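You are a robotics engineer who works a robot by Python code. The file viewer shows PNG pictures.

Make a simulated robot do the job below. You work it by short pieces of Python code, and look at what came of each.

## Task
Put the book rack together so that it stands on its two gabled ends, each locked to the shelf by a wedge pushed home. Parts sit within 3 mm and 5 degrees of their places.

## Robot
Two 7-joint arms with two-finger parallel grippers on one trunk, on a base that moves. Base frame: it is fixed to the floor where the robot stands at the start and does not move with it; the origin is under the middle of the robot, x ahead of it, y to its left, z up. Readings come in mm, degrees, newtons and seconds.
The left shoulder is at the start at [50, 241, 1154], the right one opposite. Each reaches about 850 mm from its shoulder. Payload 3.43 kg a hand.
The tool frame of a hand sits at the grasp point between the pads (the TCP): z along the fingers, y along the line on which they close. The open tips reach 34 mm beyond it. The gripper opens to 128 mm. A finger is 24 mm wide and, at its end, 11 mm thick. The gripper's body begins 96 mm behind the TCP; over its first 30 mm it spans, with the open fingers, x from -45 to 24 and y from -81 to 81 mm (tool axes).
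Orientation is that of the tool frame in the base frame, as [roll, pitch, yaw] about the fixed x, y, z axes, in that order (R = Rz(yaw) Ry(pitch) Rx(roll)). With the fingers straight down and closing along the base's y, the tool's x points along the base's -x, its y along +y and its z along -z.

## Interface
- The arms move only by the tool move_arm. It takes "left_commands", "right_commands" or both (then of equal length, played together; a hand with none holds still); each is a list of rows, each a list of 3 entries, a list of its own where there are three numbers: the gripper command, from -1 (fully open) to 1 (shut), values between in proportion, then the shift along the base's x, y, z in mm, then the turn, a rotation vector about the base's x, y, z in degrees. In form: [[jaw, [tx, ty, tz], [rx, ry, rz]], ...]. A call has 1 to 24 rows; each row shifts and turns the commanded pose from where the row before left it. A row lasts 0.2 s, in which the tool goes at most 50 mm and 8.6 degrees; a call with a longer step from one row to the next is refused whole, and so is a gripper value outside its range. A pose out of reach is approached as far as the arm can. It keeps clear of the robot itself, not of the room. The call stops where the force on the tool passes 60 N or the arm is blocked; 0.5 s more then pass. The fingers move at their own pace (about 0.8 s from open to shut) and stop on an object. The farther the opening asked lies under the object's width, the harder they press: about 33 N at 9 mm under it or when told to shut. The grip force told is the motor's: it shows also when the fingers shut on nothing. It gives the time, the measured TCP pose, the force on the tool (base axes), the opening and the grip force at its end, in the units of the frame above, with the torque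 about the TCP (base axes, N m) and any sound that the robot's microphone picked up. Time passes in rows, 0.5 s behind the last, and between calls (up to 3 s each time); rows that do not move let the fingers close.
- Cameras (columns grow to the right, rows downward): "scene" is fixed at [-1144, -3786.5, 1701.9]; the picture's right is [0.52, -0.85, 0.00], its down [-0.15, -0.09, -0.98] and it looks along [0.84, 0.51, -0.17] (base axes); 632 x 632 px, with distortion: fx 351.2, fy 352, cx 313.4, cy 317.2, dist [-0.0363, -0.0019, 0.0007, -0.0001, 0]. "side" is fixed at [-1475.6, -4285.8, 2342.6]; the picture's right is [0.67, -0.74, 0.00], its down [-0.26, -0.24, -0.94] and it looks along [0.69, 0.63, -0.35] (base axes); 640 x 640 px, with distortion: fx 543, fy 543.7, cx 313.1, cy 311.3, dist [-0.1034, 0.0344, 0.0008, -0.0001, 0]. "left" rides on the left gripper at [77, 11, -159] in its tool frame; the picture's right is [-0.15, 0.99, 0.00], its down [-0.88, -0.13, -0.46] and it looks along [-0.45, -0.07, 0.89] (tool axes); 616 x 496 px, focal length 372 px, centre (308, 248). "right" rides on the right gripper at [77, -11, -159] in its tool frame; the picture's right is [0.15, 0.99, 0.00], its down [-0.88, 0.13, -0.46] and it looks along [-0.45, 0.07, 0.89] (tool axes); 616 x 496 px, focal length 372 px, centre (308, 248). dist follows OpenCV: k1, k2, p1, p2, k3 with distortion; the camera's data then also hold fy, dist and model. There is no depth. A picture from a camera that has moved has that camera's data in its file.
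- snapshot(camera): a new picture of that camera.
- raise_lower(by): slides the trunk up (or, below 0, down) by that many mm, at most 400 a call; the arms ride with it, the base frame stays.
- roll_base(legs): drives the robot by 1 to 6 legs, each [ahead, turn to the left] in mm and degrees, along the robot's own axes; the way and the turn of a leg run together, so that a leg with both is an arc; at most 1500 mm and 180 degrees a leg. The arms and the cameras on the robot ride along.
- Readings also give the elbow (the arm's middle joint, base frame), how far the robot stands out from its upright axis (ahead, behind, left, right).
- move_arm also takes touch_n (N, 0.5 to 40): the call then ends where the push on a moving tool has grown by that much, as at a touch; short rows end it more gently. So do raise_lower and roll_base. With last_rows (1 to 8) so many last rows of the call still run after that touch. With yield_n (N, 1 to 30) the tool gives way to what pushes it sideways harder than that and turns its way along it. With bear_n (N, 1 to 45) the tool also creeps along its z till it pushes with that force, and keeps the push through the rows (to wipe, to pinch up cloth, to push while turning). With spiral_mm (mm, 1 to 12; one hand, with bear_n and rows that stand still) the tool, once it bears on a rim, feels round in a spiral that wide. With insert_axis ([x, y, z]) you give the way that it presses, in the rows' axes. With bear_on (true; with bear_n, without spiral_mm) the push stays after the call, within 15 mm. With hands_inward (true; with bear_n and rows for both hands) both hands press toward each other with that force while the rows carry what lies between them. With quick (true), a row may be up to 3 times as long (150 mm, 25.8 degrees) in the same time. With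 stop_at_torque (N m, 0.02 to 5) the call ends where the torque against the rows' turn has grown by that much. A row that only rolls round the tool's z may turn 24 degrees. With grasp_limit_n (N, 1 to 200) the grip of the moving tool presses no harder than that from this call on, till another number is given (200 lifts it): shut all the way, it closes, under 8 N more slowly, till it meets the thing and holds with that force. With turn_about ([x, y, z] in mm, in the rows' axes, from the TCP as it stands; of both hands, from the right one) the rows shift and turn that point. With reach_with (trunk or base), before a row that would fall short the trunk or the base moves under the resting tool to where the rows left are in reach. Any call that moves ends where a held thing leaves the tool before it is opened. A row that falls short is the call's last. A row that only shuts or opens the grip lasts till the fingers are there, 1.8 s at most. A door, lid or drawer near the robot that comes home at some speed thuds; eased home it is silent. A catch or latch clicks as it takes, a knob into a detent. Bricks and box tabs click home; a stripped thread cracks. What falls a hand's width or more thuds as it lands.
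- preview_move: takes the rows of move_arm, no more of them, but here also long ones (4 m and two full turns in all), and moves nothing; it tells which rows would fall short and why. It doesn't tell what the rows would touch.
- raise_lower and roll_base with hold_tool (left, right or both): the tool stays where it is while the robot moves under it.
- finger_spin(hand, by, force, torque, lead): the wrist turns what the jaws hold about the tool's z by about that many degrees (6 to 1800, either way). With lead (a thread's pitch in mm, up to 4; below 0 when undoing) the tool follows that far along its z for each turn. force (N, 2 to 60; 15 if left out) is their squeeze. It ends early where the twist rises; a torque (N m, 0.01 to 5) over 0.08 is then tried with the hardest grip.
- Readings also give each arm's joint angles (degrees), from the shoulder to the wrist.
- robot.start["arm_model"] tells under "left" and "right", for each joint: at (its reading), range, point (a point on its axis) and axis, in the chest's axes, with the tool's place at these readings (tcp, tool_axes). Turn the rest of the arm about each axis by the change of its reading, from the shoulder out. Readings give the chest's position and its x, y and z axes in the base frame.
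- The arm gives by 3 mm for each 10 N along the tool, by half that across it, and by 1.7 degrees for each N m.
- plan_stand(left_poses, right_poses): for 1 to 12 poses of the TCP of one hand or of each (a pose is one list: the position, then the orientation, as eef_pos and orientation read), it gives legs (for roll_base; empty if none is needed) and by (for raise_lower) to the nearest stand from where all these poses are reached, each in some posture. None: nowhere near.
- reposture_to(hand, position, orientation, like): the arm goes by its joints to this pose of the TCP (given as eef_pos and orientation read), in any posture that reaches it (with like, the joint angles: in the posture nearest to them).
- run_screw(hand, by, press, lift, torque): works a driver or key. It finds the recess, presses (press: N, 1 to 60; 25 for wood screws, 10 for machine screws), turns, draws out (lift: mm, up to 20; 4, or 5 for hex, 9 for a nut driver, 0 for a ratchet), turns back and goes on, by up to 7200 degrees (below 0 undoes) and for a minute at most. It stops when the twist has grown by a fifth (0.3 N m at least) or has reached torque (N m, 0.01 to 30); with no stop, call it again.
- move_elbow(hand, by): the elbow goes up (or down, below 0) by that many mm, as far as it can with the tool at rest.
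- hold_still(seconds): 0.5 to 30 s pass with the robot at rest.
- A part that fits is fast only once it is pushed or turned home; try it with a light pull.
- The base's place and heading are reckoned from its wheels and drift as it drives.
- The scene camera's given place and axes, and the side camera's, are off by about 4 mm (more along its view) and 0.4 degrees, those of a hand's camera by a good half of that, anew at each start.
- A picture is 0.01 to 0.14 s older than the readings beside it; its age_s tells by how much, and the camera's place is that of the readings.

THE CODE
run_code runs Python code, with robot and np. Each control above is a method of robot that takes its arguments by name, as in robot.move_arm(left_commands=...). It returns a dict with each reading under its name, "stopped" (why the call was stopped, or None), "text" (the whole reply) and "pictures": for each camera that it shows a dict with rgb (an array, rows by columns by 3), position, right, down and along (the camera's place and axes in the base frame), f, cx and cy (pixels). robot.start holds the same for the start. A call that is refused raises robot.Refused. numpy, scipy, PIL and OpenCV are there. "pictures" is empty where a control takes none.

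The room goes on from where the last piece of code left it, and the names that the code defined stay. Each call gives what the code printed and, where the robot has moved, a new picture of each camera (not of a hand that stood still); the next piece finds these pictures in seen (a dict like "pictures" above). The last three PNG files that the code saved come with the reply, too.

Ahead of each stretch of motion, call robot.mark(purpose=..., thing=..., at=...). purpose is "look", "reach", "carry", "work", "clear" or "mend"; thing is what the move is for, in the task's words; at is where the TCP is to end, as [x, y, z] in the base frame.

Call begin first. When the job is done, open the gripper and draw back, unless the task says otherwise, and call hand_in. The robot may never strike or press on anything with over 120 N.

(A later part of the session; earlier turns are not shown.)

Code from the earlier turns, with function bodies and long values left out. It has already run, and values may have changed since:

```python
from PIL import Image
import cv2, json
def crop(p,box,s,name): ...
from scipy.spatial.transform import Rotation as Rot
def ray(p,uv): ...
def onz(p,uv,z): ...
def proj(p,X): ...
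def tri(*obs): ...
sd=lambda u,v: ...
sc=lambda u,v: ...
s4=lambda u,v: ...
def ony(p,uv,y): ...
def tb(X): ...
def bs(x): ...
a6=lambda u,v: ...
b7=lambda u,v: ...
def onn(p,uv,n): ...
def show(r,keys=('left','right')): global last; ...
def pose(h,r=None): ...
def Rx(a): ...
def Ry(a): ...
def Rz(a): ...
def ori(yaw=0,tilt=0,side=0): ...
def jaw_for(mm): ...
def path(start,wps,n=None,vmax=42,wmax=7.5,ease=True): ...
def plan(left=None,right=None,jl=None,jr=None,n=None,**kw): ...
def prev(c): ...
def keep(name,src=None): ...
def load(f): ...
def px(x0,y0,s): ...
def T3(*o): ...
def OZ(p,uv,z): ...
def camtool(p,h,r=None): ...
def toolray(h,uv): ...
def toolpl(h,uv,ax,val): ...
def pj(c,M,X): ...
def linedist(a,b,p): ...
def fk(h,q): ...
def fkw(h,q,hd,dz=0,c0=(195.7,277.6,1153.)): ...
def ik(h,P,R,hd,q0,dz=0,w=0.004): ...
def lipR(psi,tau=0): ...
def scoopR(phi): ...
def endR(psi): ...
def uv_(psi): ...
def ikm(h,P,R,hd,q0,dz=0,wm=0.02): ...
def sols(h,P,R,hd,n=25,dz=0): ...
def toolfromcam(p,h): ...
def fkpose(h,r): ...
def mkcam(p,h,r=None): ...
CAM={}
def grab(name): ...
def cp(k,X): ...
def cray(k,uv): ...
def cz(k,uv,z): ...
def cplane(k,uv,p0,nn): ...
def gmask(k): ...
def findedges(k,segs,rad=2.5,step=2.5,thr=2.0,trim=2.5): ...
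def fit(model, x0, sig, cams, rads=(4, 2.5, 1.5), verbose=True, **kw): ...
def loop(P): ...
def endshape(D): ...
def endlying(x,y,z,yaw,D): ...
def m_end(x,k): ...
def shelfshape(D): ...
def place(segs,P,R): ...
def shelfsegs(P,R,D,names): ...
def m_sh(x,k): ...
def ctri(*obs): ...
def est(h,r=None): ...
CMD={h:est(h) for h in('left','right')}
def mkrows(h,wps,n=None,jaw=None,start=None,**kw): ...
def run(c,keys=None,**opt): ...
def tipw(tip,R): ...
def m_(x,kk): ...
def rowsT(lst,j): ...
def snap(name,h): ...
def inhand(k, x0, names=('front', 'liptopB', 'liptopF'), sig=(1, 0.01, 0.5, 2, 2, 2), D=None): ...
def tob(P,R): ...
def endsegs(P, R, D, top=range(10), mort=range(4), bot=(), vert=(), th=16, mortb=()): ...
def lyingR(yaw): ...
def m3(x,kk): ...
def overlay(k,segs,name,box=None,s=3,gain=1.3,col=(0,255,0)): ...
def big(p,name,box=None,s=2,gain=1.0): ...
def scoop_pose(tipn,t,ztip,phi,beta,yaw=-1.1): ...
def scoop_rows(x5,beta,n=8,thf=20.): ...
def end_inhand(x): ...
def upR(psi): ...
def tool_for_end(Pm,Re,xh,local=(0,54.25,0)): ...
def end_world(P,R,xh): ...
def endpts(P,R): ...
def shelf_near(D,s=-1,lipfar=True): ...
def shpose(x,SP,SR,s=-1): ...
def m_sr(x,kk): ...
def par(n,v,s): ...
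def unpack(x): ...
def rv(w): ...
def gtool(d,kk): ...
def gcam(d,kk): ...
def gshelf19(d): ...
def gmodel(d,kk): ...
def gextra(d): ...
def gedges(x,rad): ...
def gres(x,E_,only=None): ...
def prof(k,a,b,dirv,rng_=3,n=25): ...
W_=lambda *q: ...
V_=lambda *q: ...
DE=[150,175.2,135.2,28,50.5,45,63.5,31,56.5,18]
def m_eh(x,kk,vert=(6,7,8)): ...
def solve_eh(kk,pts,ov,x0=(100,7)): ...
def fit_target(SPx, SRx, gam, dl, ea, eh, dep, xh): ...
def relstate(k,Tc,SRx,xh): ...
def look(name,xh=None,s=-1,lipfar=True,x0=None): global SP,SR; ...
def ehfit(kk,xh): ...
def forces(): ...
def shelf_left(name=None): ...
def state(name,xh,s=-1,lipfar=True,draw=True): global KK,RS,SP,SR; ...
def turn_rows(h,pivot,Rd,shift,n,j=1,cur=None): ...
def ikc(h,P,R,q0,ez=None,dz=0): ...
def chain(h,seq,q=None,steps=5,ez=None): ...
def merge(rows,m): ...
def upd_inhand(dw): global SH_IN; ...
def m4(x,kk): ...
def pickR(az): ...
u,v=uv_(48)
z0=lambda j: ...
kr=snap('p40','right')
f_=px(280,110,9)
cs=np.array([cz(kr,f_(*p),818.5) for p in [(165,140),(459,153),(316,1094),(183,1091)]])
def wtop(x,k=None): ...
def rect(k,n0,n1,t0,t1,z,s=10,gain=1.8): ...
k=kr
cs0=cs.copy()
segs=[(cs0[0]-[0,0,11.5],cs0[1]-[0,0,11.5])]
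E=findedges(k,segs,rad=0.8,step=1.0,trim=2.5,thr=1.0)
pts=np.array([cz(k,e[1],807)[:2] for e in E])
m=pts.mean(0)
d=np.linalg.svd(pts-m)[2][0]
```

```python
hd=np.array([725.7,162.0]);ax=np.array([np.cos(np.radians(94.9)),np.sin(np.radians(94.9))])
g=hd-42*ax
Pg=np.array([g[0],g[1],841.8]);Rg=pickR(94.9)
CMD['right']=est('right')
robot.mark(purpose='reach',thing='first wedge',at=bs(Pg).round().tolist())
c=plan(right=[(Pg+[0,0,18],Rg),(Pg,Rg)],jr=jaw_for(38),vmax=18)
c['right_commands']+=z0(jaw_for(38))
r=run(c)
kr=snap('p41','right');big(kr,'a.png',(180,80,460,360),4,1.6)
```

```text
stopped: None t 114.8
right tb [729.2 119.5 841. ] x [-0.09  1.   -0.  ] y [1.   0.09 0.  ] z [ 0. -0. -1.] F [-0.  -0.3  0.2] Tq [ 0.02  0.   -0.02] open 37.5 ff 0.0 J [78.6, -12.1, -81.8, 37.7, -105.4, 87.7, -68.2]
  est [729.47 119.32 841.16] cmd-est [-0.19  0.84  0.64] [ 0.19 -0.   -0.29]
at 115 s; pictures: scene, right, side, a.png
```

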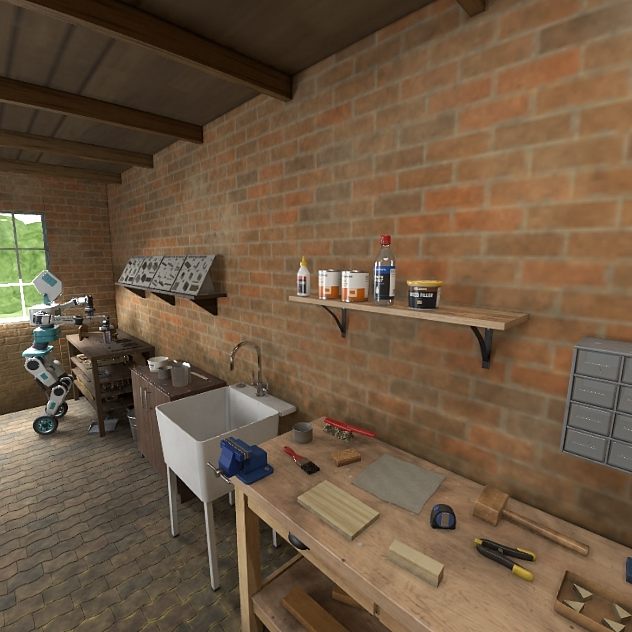

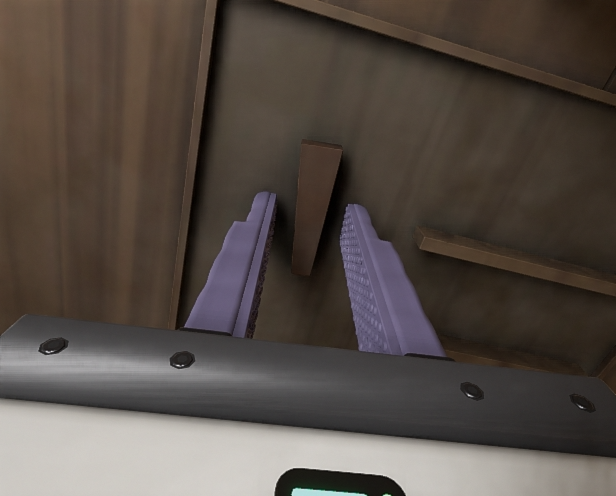

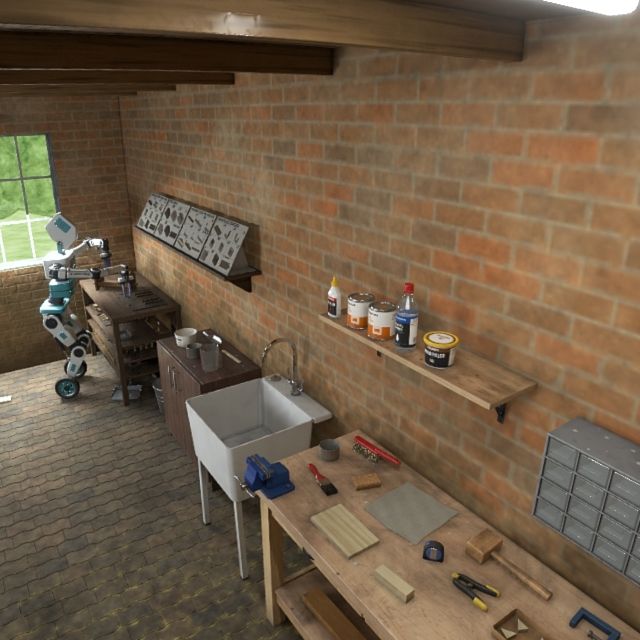

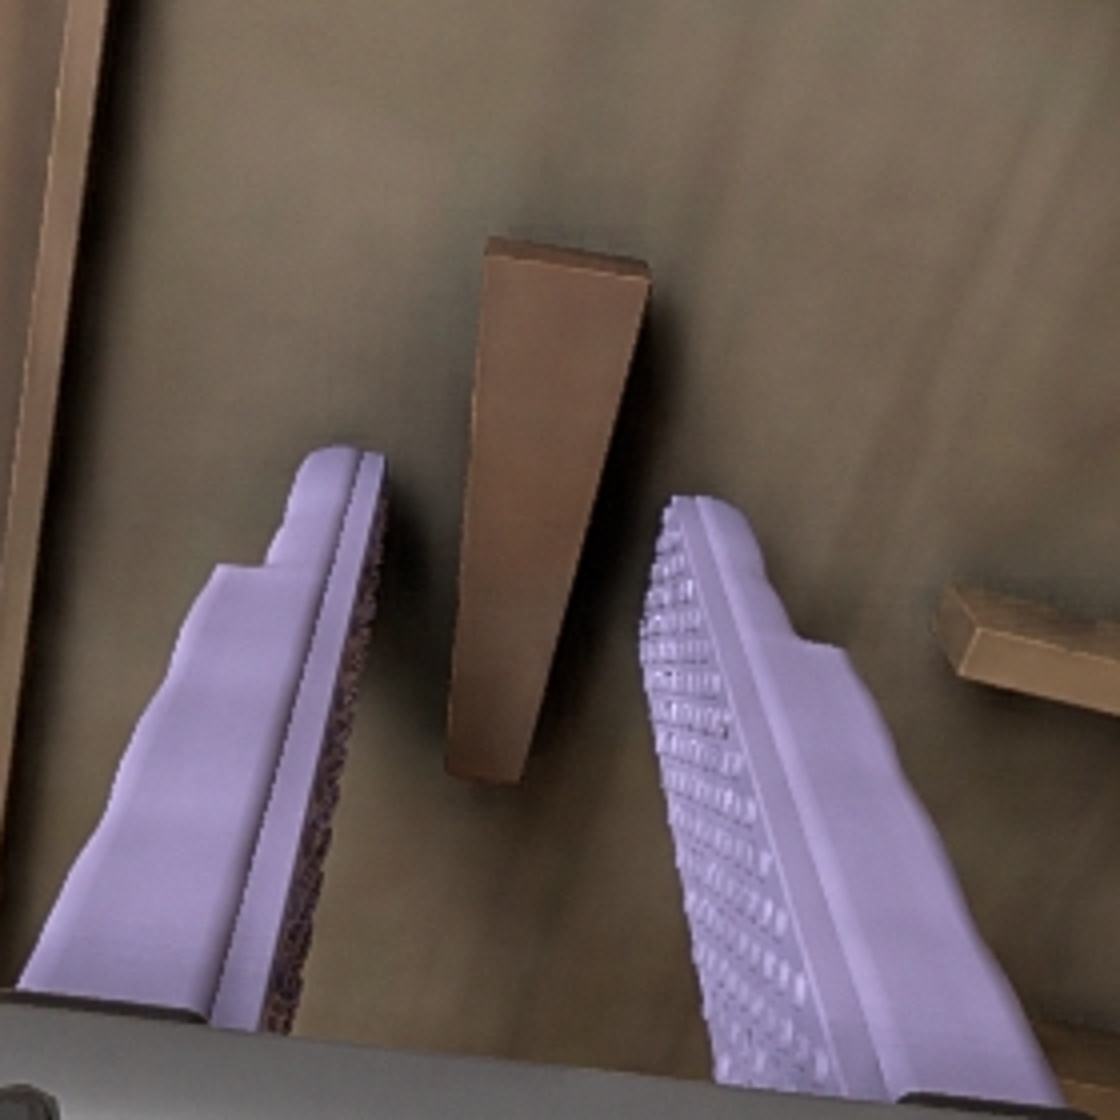

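```python
WD=dict(L=73.3,H=20.7,T=10.7,th=11.5)
def wedge_pts(D):
    # wedge frame: origin at head centre, x toward head (wedge spans x -L..0), y width, z thickness
    L,H,T,th=D['L'],D['H'],D['T'],D['th']
    q=[(0,-H/2),(0,H/2),(-L,T/2),(-L,-T/2)]
    return np.array([[a,b,s*th/2] for s in(-1,1) for a,b in q])
WF=[(0,1,2,3),(4,5,6,7),(0,1,5,4),(1,2,6,5),(2,3,7,6),(3,0,4,7)]
def wedgesegs(P,R,cam,D=None,allv=False):
    X=wedge_pts(D or WD)@R.T+P;ce=X.mean(0);S=set()
    for f in WF:
        nn=np.cross(X[f[1]]-X[f[0]],X[f[2]]-X[f[0]]);m=X[list(f)].mean(0)
        if nn@(m-ce)<0: nn=-nn
        nn/=np.linalg.norm(nn);vv=cam-m;vv/=np.linalg.norm(vv)
        if allv or nn@vv>0.06:
            for i in range(4): S.add(tuple(sorted((f[i],f[(i+1)%4]))))
    return [(X[a],X[b]) for a,b in sorted(S)]
def m_(x,key):
    D=dict(L=x[4],H=x[5],T=x[6],th=x[7]);X=wedge_pts(D)@pickR(x[3]).T+[x[0],x[1],x[2]-x[7]/2]
    if key=='p41r': X=X+[x[8],x[9],0]
    return [(X[a],X[b]) for a,b in[(0,1),(1,2),(2,3),(3,0),(4,5)]]
x=fit(m_,[725.7,162,818.5,94.9,73.3,20.7,10.7,11.5,0,0],[2,2,1,2,2,1,1,1,.5,.5],['p40r','p41r'],rads=(1.5,1.0,1.0),step=1.2)
print(x.round(2))
overlay('p41r',m_(x,'p41r'),'a.png',(270,125,360,290),7,1.8)
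robot.mark(purpose='reach',thing='first wedge',at=bs(Pg).round().tolist())
r=run({'right_commands':z0(1)})
kr=snap('p42','right');big(kr,'b.png',(180,80,460,360),4,1.6)
```

```text
n 539 rms 0.21
[725.65 162.05 818.64  94.87  73.25  20.65  11.09  11.65  -0.38  -0.1 ]
stopped: None t 115.5
right tb [728.8 119.  841. ] x [-0.09  1.   -0.  ] y [1.   0.09 0.  ] z [ 0. -0. -1.] F [ 0.5 -0.4  0. ] Tq [ 0.   -0.01 -0.01] open 15.6 ff 32.5 J [78.6, -12.0, -81.8, 38.0, -105.4, 87.7, -68.1]
  est [729.17 119.32 841.31] cmd-est [0.11 0.84 0.48] [ 0.17  0.03 -0.34]
at 116 s; pictures: scene, right, side, a.png, b.png
```

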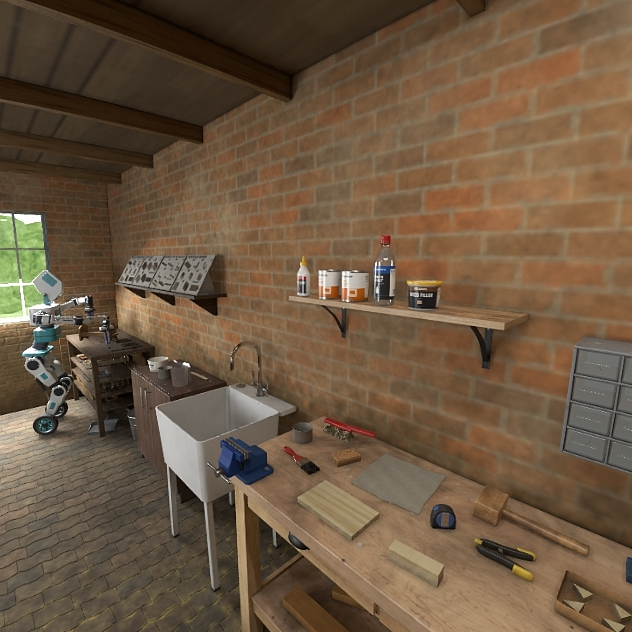

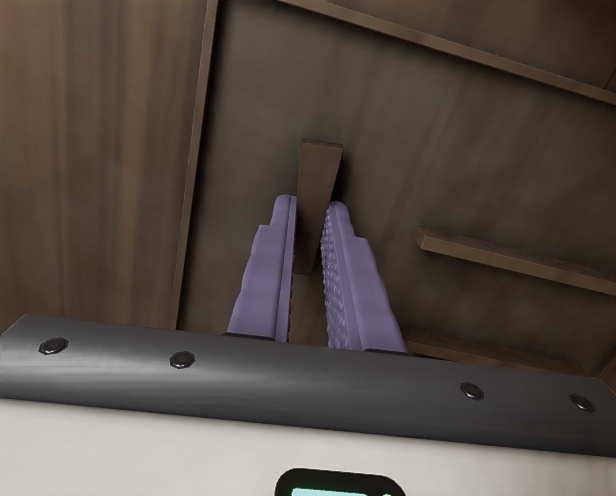

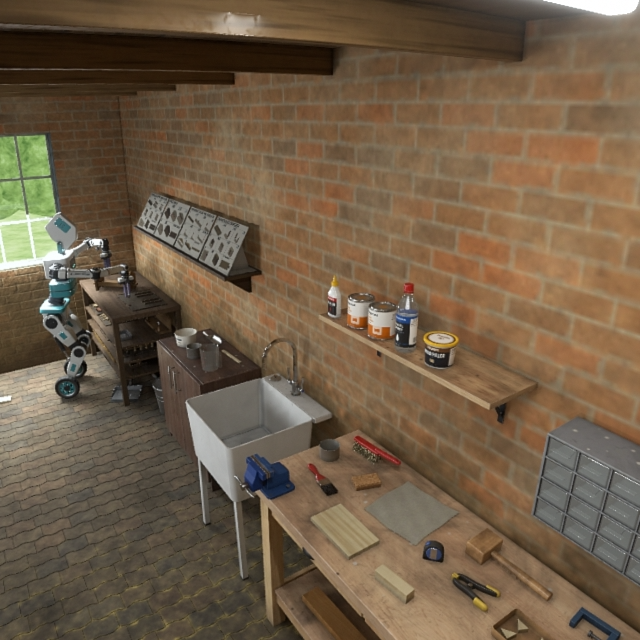

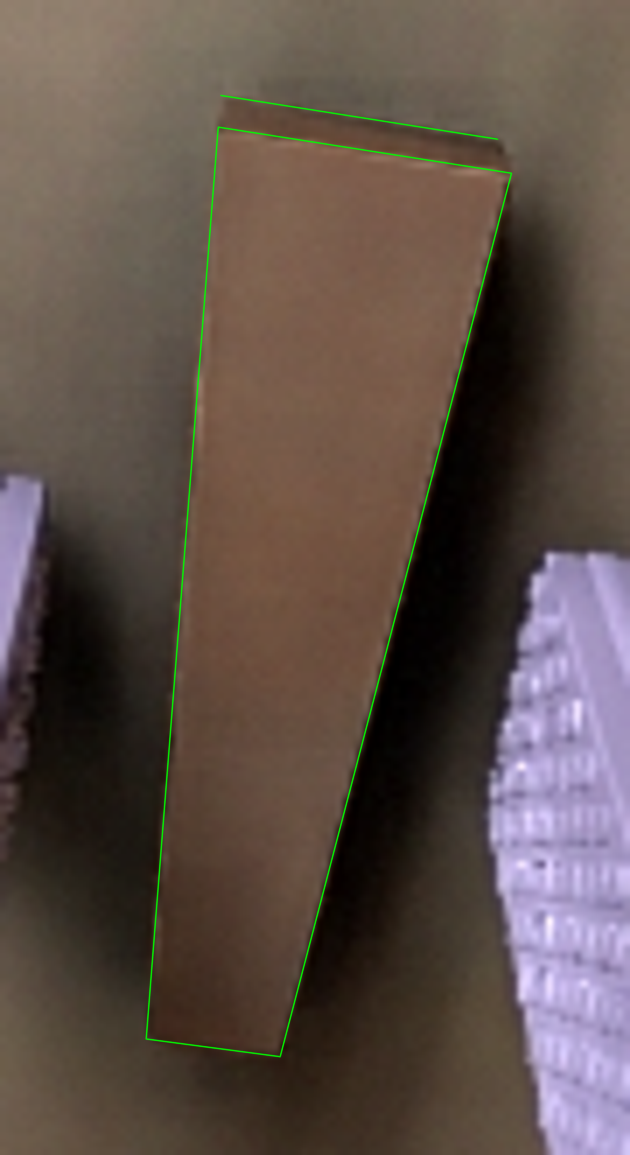

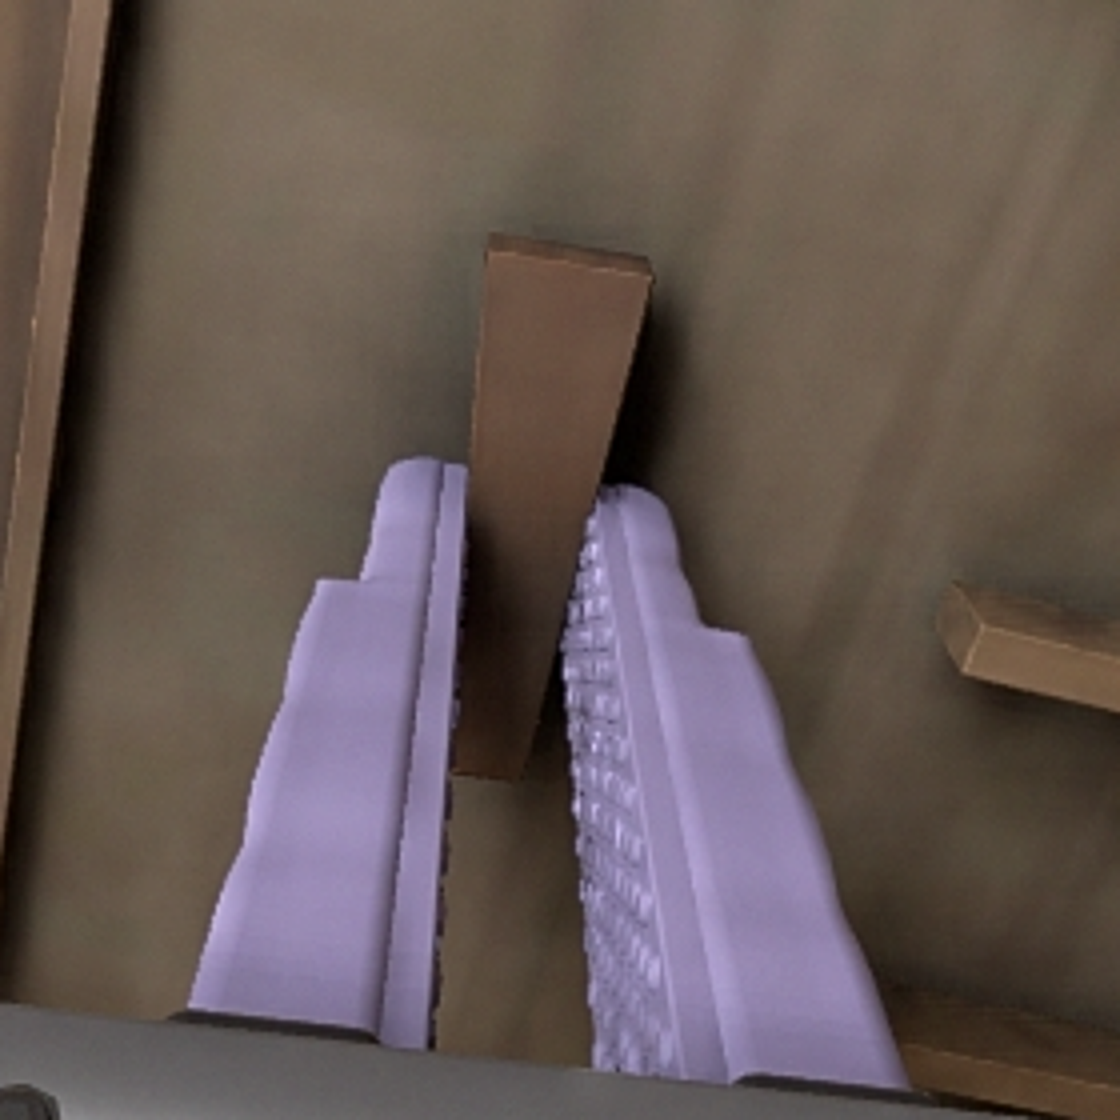

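```python
WD=dict(L=73.3,H=20.65,T=10.9,th=11.5)
print([ (j['range']) for j in robot.start['arm_model']['left']['joints']] if 'joints' in robot.start['arm_model']['left'] else robot.start['arm_model']['left'])
Z=np.array([0,0,1.])
Rh=np.stack([Z,-u,v],1);Ph=np.array([660,240,932.])
Pw=Ph+Rh@[43.3,0,28.5];print('wedge head',Pw)
RL1=lipR(-132)
PLh=Pw+4*u+Z*(33.4-18)
wr=[(CMD['right'][0]+[0,0,35],Rg),(Ph,Rh)]
chain('right',[('up',)+wr[0],('hand',)+wr[1]],steps=10)
C0=np.array([713.4,425.2,865])
Rin=rv(np.cross(Z,u)*3.8)@RL1;print(Rin)
chain('left',[('pre',PLh+Z*35,RL1),('grip',PLh,RL1),('over',C0+100*u-40*v+Z*215,RL1),('above',C0+205*u+Z*200,Rin),('tip',C0+190*u+Z*100,Rin),('home',C0+183*u+Z*38,Rin)])
```

```text
{'at': [115.25, 16.52, -90.44, 85.52, -66.24, 98.34, -109.22], 'range': [[-66.0, 170.0], [-23.0, 147.0], [-147.0, 147.0], [2.0, 144.0], [-164.0, 164.0], [-115.0, 115.0], [-172.0, 172.0]], 'point': [[50.0, 176.7, 0.0], [50.0, 241.1, 0.0], [130.6, 267.6, 38.0], [324.0, 310.1, 129.1], [372.3, 227.7, 151.1], [439.1, 37.2, 180.8], [439.1, 37.2, 125.8]], 'axis': [[0.0, -1.0, 0.0], [-0.4266, 0.0, 0.9044], [-0.8671, -0.2843, -0.409], [0.4246, 0.0074, -0.9053], [-0.3273, 0.9336, -0.1459], [0.9437, 0.3309, 0.0003], [-0.0006, 0.0006, 1.0]], 'slides': [False, False, False, False, False, False, False], 'tcp': [439.2, 37.1, -55.2], 'tool_axes': [[-1.0, -0.0018, -0.0006], [-0.0018, 1.0, -0.0006], [0.0006, -0.0006, -1.0]]}
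wedge head [679.07 261.18 975.3 ]
up       err  0.0 [729. 120. 877.] [ 89. -10. -98.  41. -85.  84. -66.] elb [ 459.   -9. 1143.]
hand     err  0.0 [660. 240. 932.] [ 62.  27. -98. 102. -82. -17. -37.] elb [ 337. -173. 1014.]
[[-0.74  0.67  0.05]
 [ 0.67  0.74 -0.04]
 [-0.07  0.   -1.  ]]
pre      err  0.0 [ 676.  264. 1026.] [ 112.   39.  -98.  100.  -73.   93. -139.] elb [ 620.  559. 1242.]
grip     err  0.0 [676. 264. 991.] [ 107.   39.  -98.  102.  -77.   90. -138.] elb [ 625.  560. 1222.]
over     err  0.0 [ 612.  462. 1080.] [ 129.   75.  -98.  123.  -65.  109. -148.] elb [ 515.  727. 1211.]
above    err  0.1 [ 561.  562. 1065.] [ 103.  103.  -65.  133.  -65.  115. -164.] elb [ 401.  786. 1149.]
tip      err  0.0 [572. 552. 965.] [ 115.  108.  -98.  140.  -84.  102. -167.] elb [ 380.  787. 1116.]
home     err  0.0 [577. 548. 903.] [  96.  108.  -98.  140.  -94.   86. -168.] elb [ 375.  790. 1141.]
at 116 s; pictures: none, as the robot has not moved
```

```python
for lean in(3.8,0,-3):
  Rin=rv(np.cross(Z,u)*lean)@RL1
  for ez in(1050,1100,1150,1200):
    print('lean',lean,'ez',ez)
    chain('left',[('above',C0+198*u+Z*170,Rin),('tip',C0+187*u+Z*100,Rin),('home',C0+183*u+Z*38,Rin)],ez=ez)
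```

```text
lean 3.8 ez 1050
above    err  0.6 [ 566.  558. 1035.] [ -66.   76.   99.  136.  -70.  113. -164.] elb [ 399.  785. 1132.]
tip      err  0.6 [574. 550. 965.] [ -66.   72.   83.  140.  -84.  102. -167.] elb [ 383.  787. 1119.]
home     err  0.6 [577. 548. 903.] [ -66.   70.   67.  140.  -96.   92. -168.] elb [ 373.  787. 1109.]
lean 3.8 ez 1100
above    err  0.6 [ 566.  558. 1035.] [ -66.   76.   99.  136.  -70.  113. -164.] elb [ 399.  785. 1132.]
tip      err  0.7 [574. 550. 965.] [ -66.   72.   83.  140.  -84.  102. -167.] elb [ 383.  787. 1119.]
home     err  0.7 [577. 548. 903.] [ -66.   70.   67.  140.  -96.   92. -168.] elb [ 373.  787. 1109.]
lean 3.8 ez 1150
above    err  0.7 [ 566.  558. 1035.] [ -66.   76.   99.  136.  -70.  113. -164.] elb [ 399.  785. 1132.]
tip      err  0.7 [574. 550. 965.] [ -66.   72.   83.  140.  -84.  102. -167.] elb [ 383.  787. 1119.]
home     err  0.7 [577. 548. 903.] [ -66.   70.   67.  140.  -96.   92. -168.] elb [ 373.  787. 1109.]
lean 3.8 ez 1200
above    err  0.7 [ 566.  558. 1035.] [ -66.   76.   99.  136.  -70.  113. -164.] elb [ 399.  785. 1132.]
tip      err  0.7 [574. 550. 965.] [ -66.   72.   83.  140.  -84.  102. -167.] elb [ 383.  787. 1119.]
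home     err  0.7 [577. 548. 903.] [ -66.   70.   67.  140.  -96.   92. -168.] elb [ 373.  787. 1109.]
lean 0 ez 1050
above    err  0.6 [ 566.  558. 1035.] [ -66.   79.   98.  135.  -70.  115. -162.] elb [ 415.  782. 1139.]
tip      err  0.6 [574. 550. 965.] [ -66.   76.   81.  138.  -83.  104. -165.] elb [ 401.  784. 1126.]
home     err  0.6 [577. 548. 903.] [ -66.   74.   66.  139.  -94.   94. -166.] elb [ 394.  785. 1118.]
lean 0 ez 1100
above    err  0.6 [ 566.  558. 1035.] [ -66.   79.   98.  135.  -70.  115. -162.] elb [ 415.  782. 1139.]
tip      err  0.6 [574. 550. 965.] [ -66.   76.   81.  138.  -83.  104. -165.] elb [ 401.  784. 1126.]
home     err  0.7 [577. 548. 903.] [ -66.   74.   66.  139.  -94.   94. -166.] elb [ 394.  785. 1118.]
lean 0 ez 1150
above    err  0.7 [ 566.  558. 1035.] [ -66.   79.   98.  135.  -70.  115. -162.] elb [ 415.  782. 1139.]
tip      err  0.7 [574. 550. 965.] [ -66.   76.   81.  138.  -83.  104. -165.] elb [ 401.  784. 1126.]
home     err  0.7 [577. 548. 903.] [ -66.   74.   66.  139.  -94.   94. -166.] elb [ 394.  785. 1118.]
lean 0 ez 1200
above    err  0.7 [ 566.  558. 1035.] [ -66.   79.   98.  135.  -70.  115. -162.] elb [ 415.  782. 1139.]
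tip      err  0.7 [574. 550. 965.] [ -66.   76.   81.  138.  -83.  104. -165.] elb [ 401.  784. 1126.]
home     err  0.7 [577. 548. 903.] [ -66.   74.   66.  139.  -94.   94. -166.] elb [ 394.  785. 1118.]
lean -3 ez 1050
above    err  7.7 [ 566.  558. 1035.] [ -66.   81.   95.  134.  -70.  115. -161.] elb [ 425.  779. 1142.]
tip      err  0.6 [574. 550. 965.] [ -66.   79.   80.  137.  -82.  106. -163.] elb [ 415.  781. 1132.]
home     err  0.6 [577. 548. 903.] [ -66.   78.   66.  137.  -93.   96. -164.] elb [ 410.  782. 1124.]
lean -3 ez 1100
above    err  7.7 [ 566.  558. 1035.] [ -66.   81.   95.  134.  -70.  115. -161.] elb [ 425.  779. 1142.]
tip      err  0.6 [574. 550. 965.] [ -66.   79.   80.  137.  -82.  106. -163.] elb [ 415.  781. 1132.]
home     err  0.7 [577. 548. 903.] [ -66.   78.   66.  137.  -93.   96. -164.] elb [ 410.  782. 1124.]
lean -3 ez 1150
above    err  7.7 [ 566.  558. 1035.] [ -66.   81.   95.  134.  -70.  115. -161.] elb [ 425.  779. 1142.]
tip      err  0.7 [574. 550. 965.] [ -66.   79.   80.  137.  -82.  106. -163.] elb [ 415.  781. 1132.]
home     err  0.7 [577. 548. 903.] [ -66.   78.   66.  137.  -93.   96. -164.] elb [ 410.  782. 1124.]
lean -3 ez 1200
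above    err  7.7 [ 566.  558. 1035.] [ -66.   81.   95.  134.  -70.  115. -161.] elb [ 425.  779. 1142.]
tip      err  0.7 [574. 550. 965.] [ -66.   79.   80.  137.  -82.  106. -163.] elb [ 415.  781. 1132.]
home     err  0.7 [577. 548. 903.] [ -66.   78.   66.  137.  -93.   96. -164.] elb [ 410.  782. 1124.]
at 116 s; pictures: none, as the robot has not moved
```

```python
def longrows(h,wps,j=1,start=None):
    P,R=start or CMD[h];rows=[]
    for p,r_ in wps:
        rows.append([j,bs(np.array(p)-P).tolist(),bs(Rot.from_matrix(r_@R.T).as_rotvec(degrees=True)).tolist()]);P,R=np.array(p),r_
    return rows
CMD['left']=est('left')
for lean,dy in((3.8,0),(2,0),(2,-3),(2,3),(2,6),(2,-6)):
    Rin=Rz(dy)@rv(np.cross(Z,u)*lean)@RL1
    w=[(PLh+Z*35,RL1),(PLh,RL1),(C0+80*u-40*v+Z*215,RL1),(C0+185*u-10*v+Z*215,Rin),(C0+195*u+Z*170,Rin),(C0+187*u+Z*100,Rin),(C0+183*u+Z*36,Rin)]
    print(lean,dy,robot.preview_move(left_commands=longrows('left',w))['text'])
```

```text
3.8 0 left hand would fall short: row 4 (row 4: joint 6 at its end (1 is at the shoulder); short by 35.0 mm and 1.0 degrees; another posture of the arm reaches the last pose; with reach_with the robot looks for a place from which the rows are in reach)
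2 0 left hand would fall short: row 4, 5, 6 (row 4: joint 6 at its end (1 is at the shoulder); short by 34.0 mm and 1.0 degrees; another posture of the arm reaches the last pose; with reach_with the robot looks for a place from which the rows are in reach)
2 -3 left hand would fall short: row 4, 5, 6 (row 4: joint 6 at its end (1 is at the shoulder); short by 34.0 mm and 1.0 degrees; another posture of the arm reaches the last pose; with reach_with the robot looks for a place from which the rows are in reach)
2 3 left hand would fall short: row 4, 5, 6 (row 4: joint 6 at its end (1 is at the shoulder); short by 34.0 mm and 1.0 degrees; another posture of the arm reaches the last pose; with reach_with the robot looks for a place from which the rows are in reach)
2 6 left hand would fall short: row 4, 5, 6 (row 4: joint 6 at its end (1 is at the shoulder); short by 34.0 mm and 2.0 degrees; another posture of the arm reaches the last pose; with reach_with the robot looks for a place from which the rows are in reach)
2 -6 left hand would fall short: row 4, 5, 6, 7 (row 4: joint 6 at its end (1 is at the shoulder); short by 34.0 mm and 2.0 degrees; another posture of the arm reaches the last pose; with reach_with the robot looks for a place from which the rows are in reach)
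at 116 s; pictures: scene, side
```

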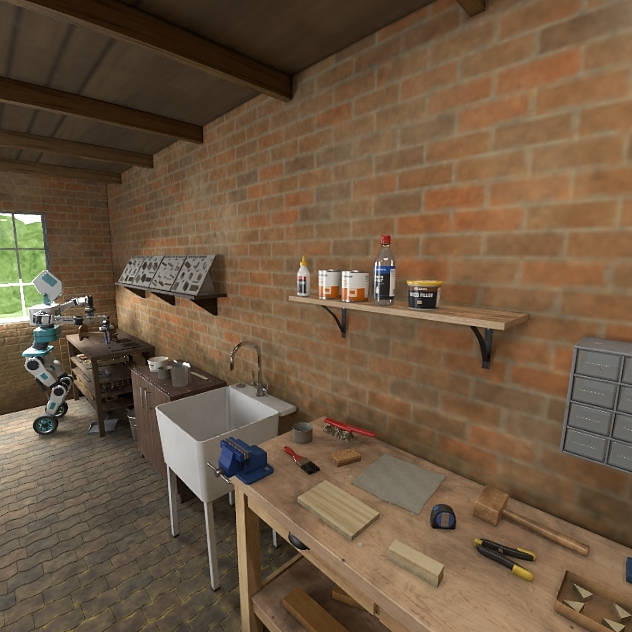

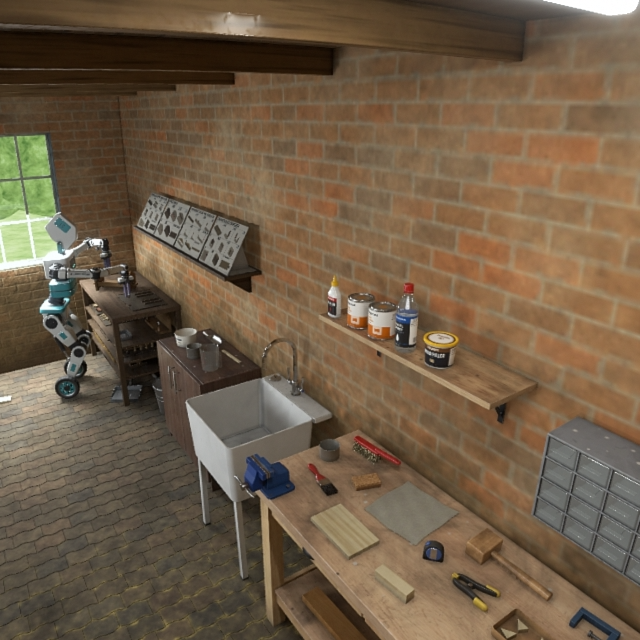

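```python
print(DE)
dz=65
Rin=rv(np.cross(Z,u)*3.8)@RL1;Rov=rv(np.cross(Z,u)*7)@RL1
Ph=np.array([660,245,995.]);Pw=Ph+Rh@[43.3,0,28.5];PLh=Pw+4*u+Z*(33.4-18)
w=[(PLh+Z*35,RL1),(PLh,RL1),(C0+60*u-30*v+Z*215,RL1),(C0+160*u+0*v+Z*215,Rov),(C0+200*u+0*v+Z*212,Rov),(C0+200*u+Z*170,Rov),(C0+187*u+Z*100,Rin),(C0+183*u+Z*36,Rin)]
w=[(p-Z*dz,r_) for p,r_ in w]
print(robot.preview_move(left_commands=longrows('left',w))['text'])
chain('left',[(str(i),)+a for i,a in enumerate(w)])
RL2=lipR(48);Rin2=rv(np.cross(Z,-u)*3.8)@RL2
w=[(PLh+Z*35,RL1),(PLh,RL1),(PLh+Z*30,lipR(-42)),(C0-200*u+Z*212,Rin2),(C0-187*u+Z*100,Rin2),(C0-183*u+Z*36,Rin2)]
w=[(p-Z*dz,r_) for p,r_ in w]
print(robot.preview_move(left_commands=longrows('left',w))['text'])
chain('left',[(str(i),)+a for i,a in enumerate(w)])
chain('right',[('hand',Ph-Z*dz,Rh),('mid',np.array([690,40,940.-dz]),pickR(160)),('w2',np.array([684,-92,841.-dz]),pickR(-106))],steps=10)
```

```text
[150, 175.2, 135.2, 28, 50.5, 45, 63.5, 31, 56.5, 18]
every row is in reach
0        err  0.0 [ 676.  269. 1024.] [ 111.   40.  -98.  101.  -73.   93. -139.] elb [ 619.  563. 1241.]
1        err  0.0 [676. 269. 989.] [ 107.   40.  -98.  103.  -77.   90. -138.] elb [ 624.  565. 1220.]
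2        err  0.0 [ 649.  443. 1015.] [ 115.   73.  -98.  121.  -75.  100. -151.] elb [ 534.  715. 1195.]
3        err  0.0 [ 594.  532. 1015.] [ 125.  101.  -98.  135.  -77.  106. -163.] elb [ 420.  779. 1127.]
4        err  0.0 [ 565.  559. 1012.] [ 131.  110.  -98.  139.  -76.  113. -166.] elb [ 385.  783. 1093.]
5        err  0.0 [565. 559. 970.] [ 119.  114.  -98.  142.  -83.  103. -170.] elb [ 356.  787. 1097.]
6        err  0.0 [574. 550. 900.] [  95.  109.  -98.  141.  -94.   85. -168.] elb [ 369.  791. 1142.]
7        err  0.0 [577. 548. 836.] [  76.  105.  -98.  138. -105.   70. -165.] elb [ 394.  787. 1163.]
every row is in reach
0        err  0.0 [ 676.  269. 1024.] [ 111.   40.  -98.  101.  -73.   93. -139.] elb [ 619.  563. 1241.]
1        err  0.0 [676. 269. 989.] [ 107.   40.  -98.  103.  -77.   90. -138.] elb [ 624.  565. 1220.]
2        err  0.0 [ 676.  269. 1019.] [111.  40. -98. 101. -73.  92. -49.] elb [ 620.  564. 1238.]
3        err  0.0 [ 862.  291. 1012.] [102.  22. -98.  41. -80. 100.  -1.] elb [ 637.  463. 1211.]
4        err  0.0 [852. 300. 900.] [ 92.  27. -98.  52. -84.  89.   4.] elb [ 643.  492. 1158.]
5        err  0.0 [849. 303. 836.] [ 85.  27. -98.  51. -87.  83.   4.] elb [ 642.  491. 1125.]
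hand     err  0.0 [660. 245. 930.] [ 61.  26. -98. 102. -81. -18. -38.] elb [ 339. -169. 1011.]
mid      err  0.0 [690.  40. 875.] [  90.    8.  -98.   64.  -87.   83. -127.] elb [ 429. -105. 1148.]
w2       err 18.2 [684. -92. 776.] [  82.   20. -105.   61.  -90.   71. -232.] elb [ 394. -155. 1107.]
at 116 s; pictures: scene, side
```

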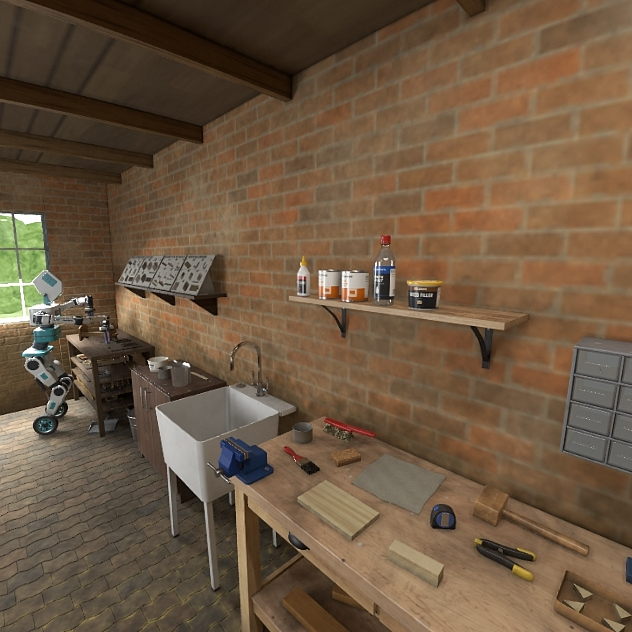

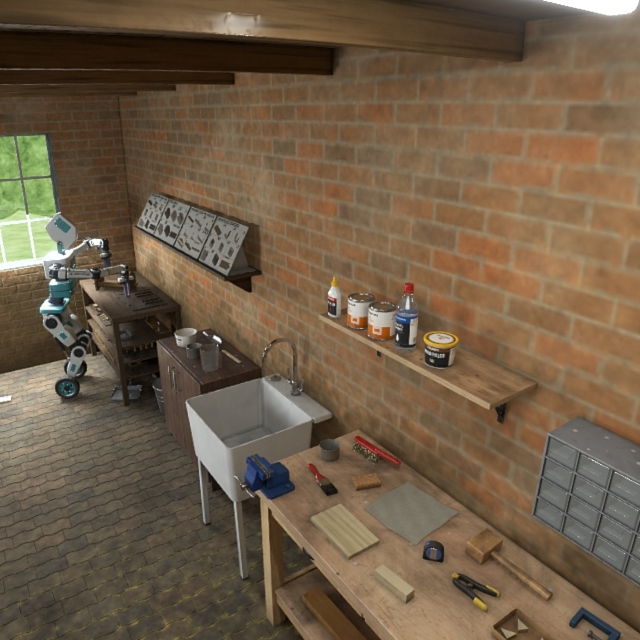

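```python
robot.mark(purpose='carry',thing='first wedge',at=bs(Ph).round().tolist())
r=robot.raise_lower(by=65);show(r);print(r['chest position'])
for h in('left','right'): CMD[h]=est(h);print(CMD[h][0])
kr=snap('p43','right');big(kr,'b.png',(180,80,460,360),3,1.6)
wr=[(Ph,Rh)];wl=[(PLh+Z*38,RL1)]
cr=mkrows('right',wr,None,1);n=len(cr);print(n)
cl=[[jaw_for(40),[0,0,0],[0,0,0]]]*(n-7)+mkrows('left',wl,7,jaw_for(40))
c={'left_commands':cl,'right_commands':cr}
prev(c)
chain('right',[('hand',Ph,Rh)],steps=10);chain('right',[('hand',Ph,Rh)],steps=10,ez=-70)
```

```text
stopped: None t 117.0
left tb [ 651.3  384.3 1089.1] x [-0.75  0.66 -0.  ] y [ 0.66  0.75 -0.01] z [-0.   -0.01 -1.  ] F [0.4 0.3 0.2] Tq [-0.    0.01 -0.03] open 39.8 ff 0.0 J [111.7, 62.7, -93.9, 117.7, -73.7, 98.5, -143.2]
right tb [729.3 119.6 905.3] x [-0.09  1.   -0.  ] y [1.   0.09 0.  ] z [ 0. -0. -1.] F [0.5 0.9 0.7] Tq [-0.    0.01 -0.01] open 15.6 ff 33.0 J [78.5, -11.9, -81.2, 38.3, -106.0, 88.0, -68.0]
[255.8, 223.1, 1215.6]
[ 651.37  383.76 1089.25]
[729.41 119.28 906.05]
15
every row is in reach
hand     err  0.0 [660. 245. 995.] [ 61.  26. -98. 102. -80. -18. -39.] elb [ 339. -170. 1076.]
hand     err  0.0 [660. 245. 995.] [  38.   24.  -70.  102. -104.    4.  -33.] elb [ 283. -136.  991.]
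at 117 s; pictures: scene, right, left, side, b.png
```

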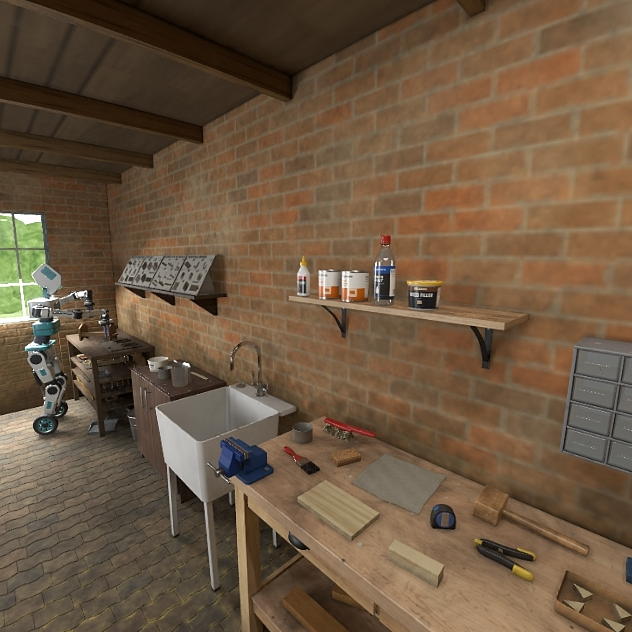

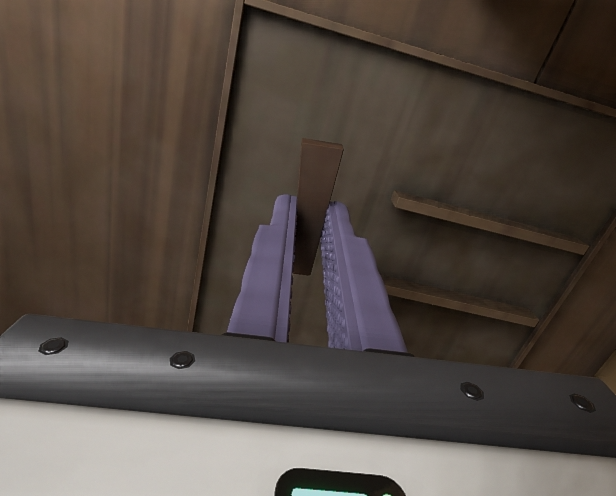

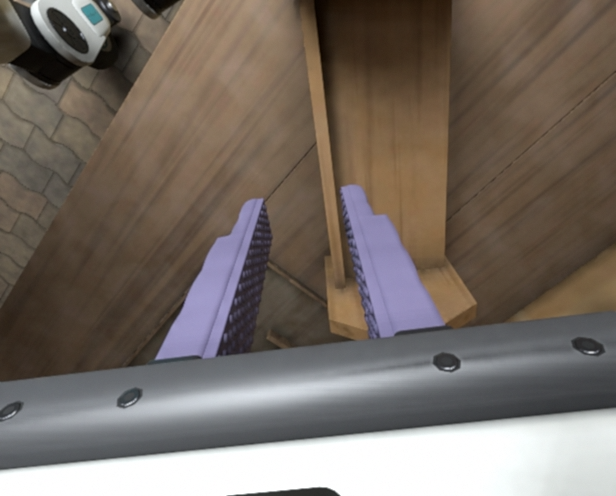

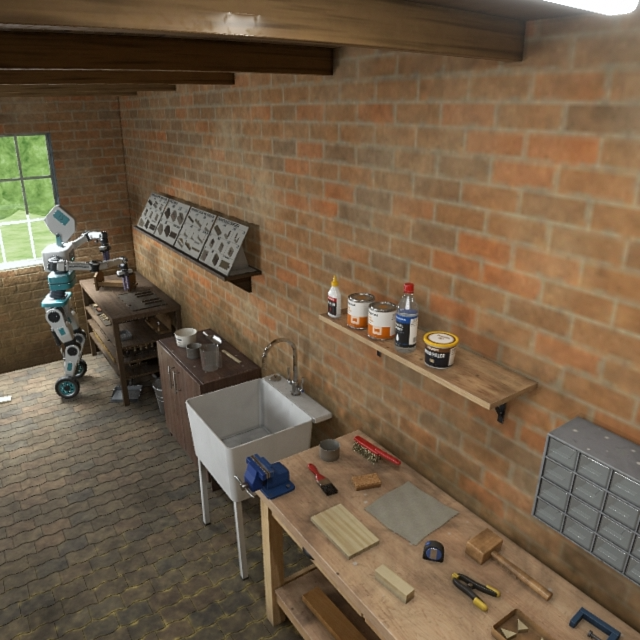

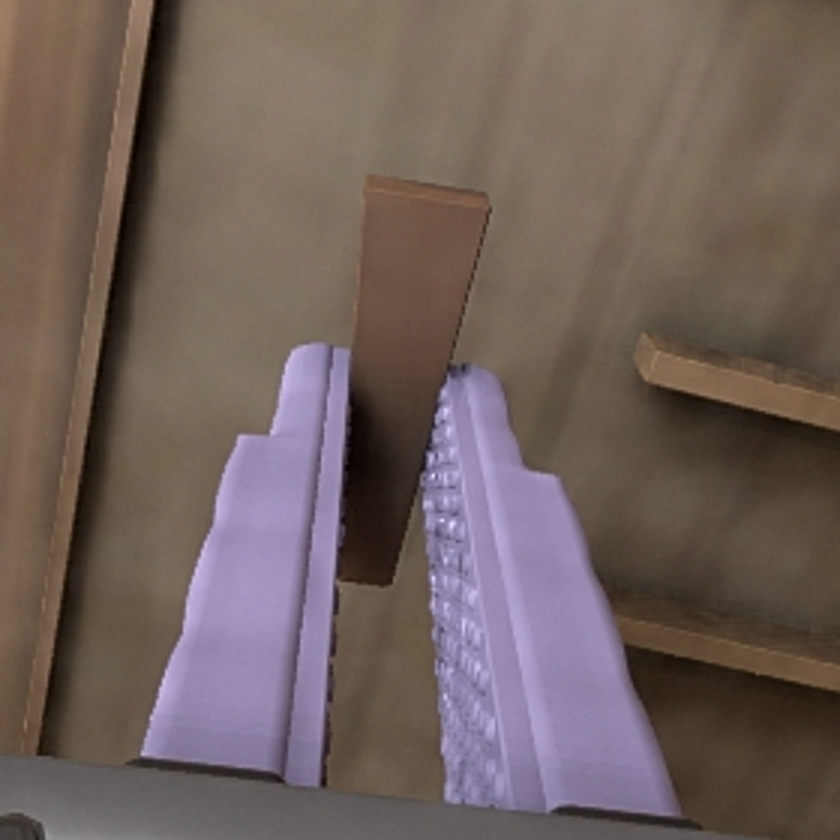

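```python
robot.mark(purpose='carry',thing='first wedge',at=bs(Ph).round().tolist())
c={'left_commands':cl+z0(jaw_for(40)),'right_commands':cr+z0(1)}
r=run(c)
kl=snap('p44','left');kr=snap('p44','right')
big(kl,'a.png',(150,60,460,370),3,1.3);big(kr,'b.png',(150,0,460,310),3,1.4)
```

```text
stopped: None t 120.4
left tb [ 677.   269.2 1091.9] x [-0.74  0.67 -0.01] y [ 0.67  0.74 -0.  ] z [ 0.   -0.01 -1.  ] F [ 0.3 -0.3  0.2] Tq [-0.01 -0.03 -0.01] open 39.8 ff 0.0 J [107.8, 40.6, -93.0, 101.4, -75.1, 95.6, -138.5]
right tb [658.8 244.5 995.8] x [-0.  0.  1.] y [ 0.74 -0.67  0.  ] z [ 0.67  0.74 -0.  ] F [ 0.1  0.1 -0.1] Tq [ 0.    0.04 -0.01] open 15.6 ff 32.8 J [25.7, 18.0, -54.7, 101.9, -99.1, 17.5, -48.1]
  est [ 676.88  269.06 1091.83] cmd-est [-0.78 -0.2  -0.12] [0.2  0.12 0.08]
  est [658.32 243.91 995.47] cmd-est [ 1.68  1.09 -0.48] [0.21 0.07 0.12]
at 120 s; pictures: scene, right, left, side, a.png, b.png
```

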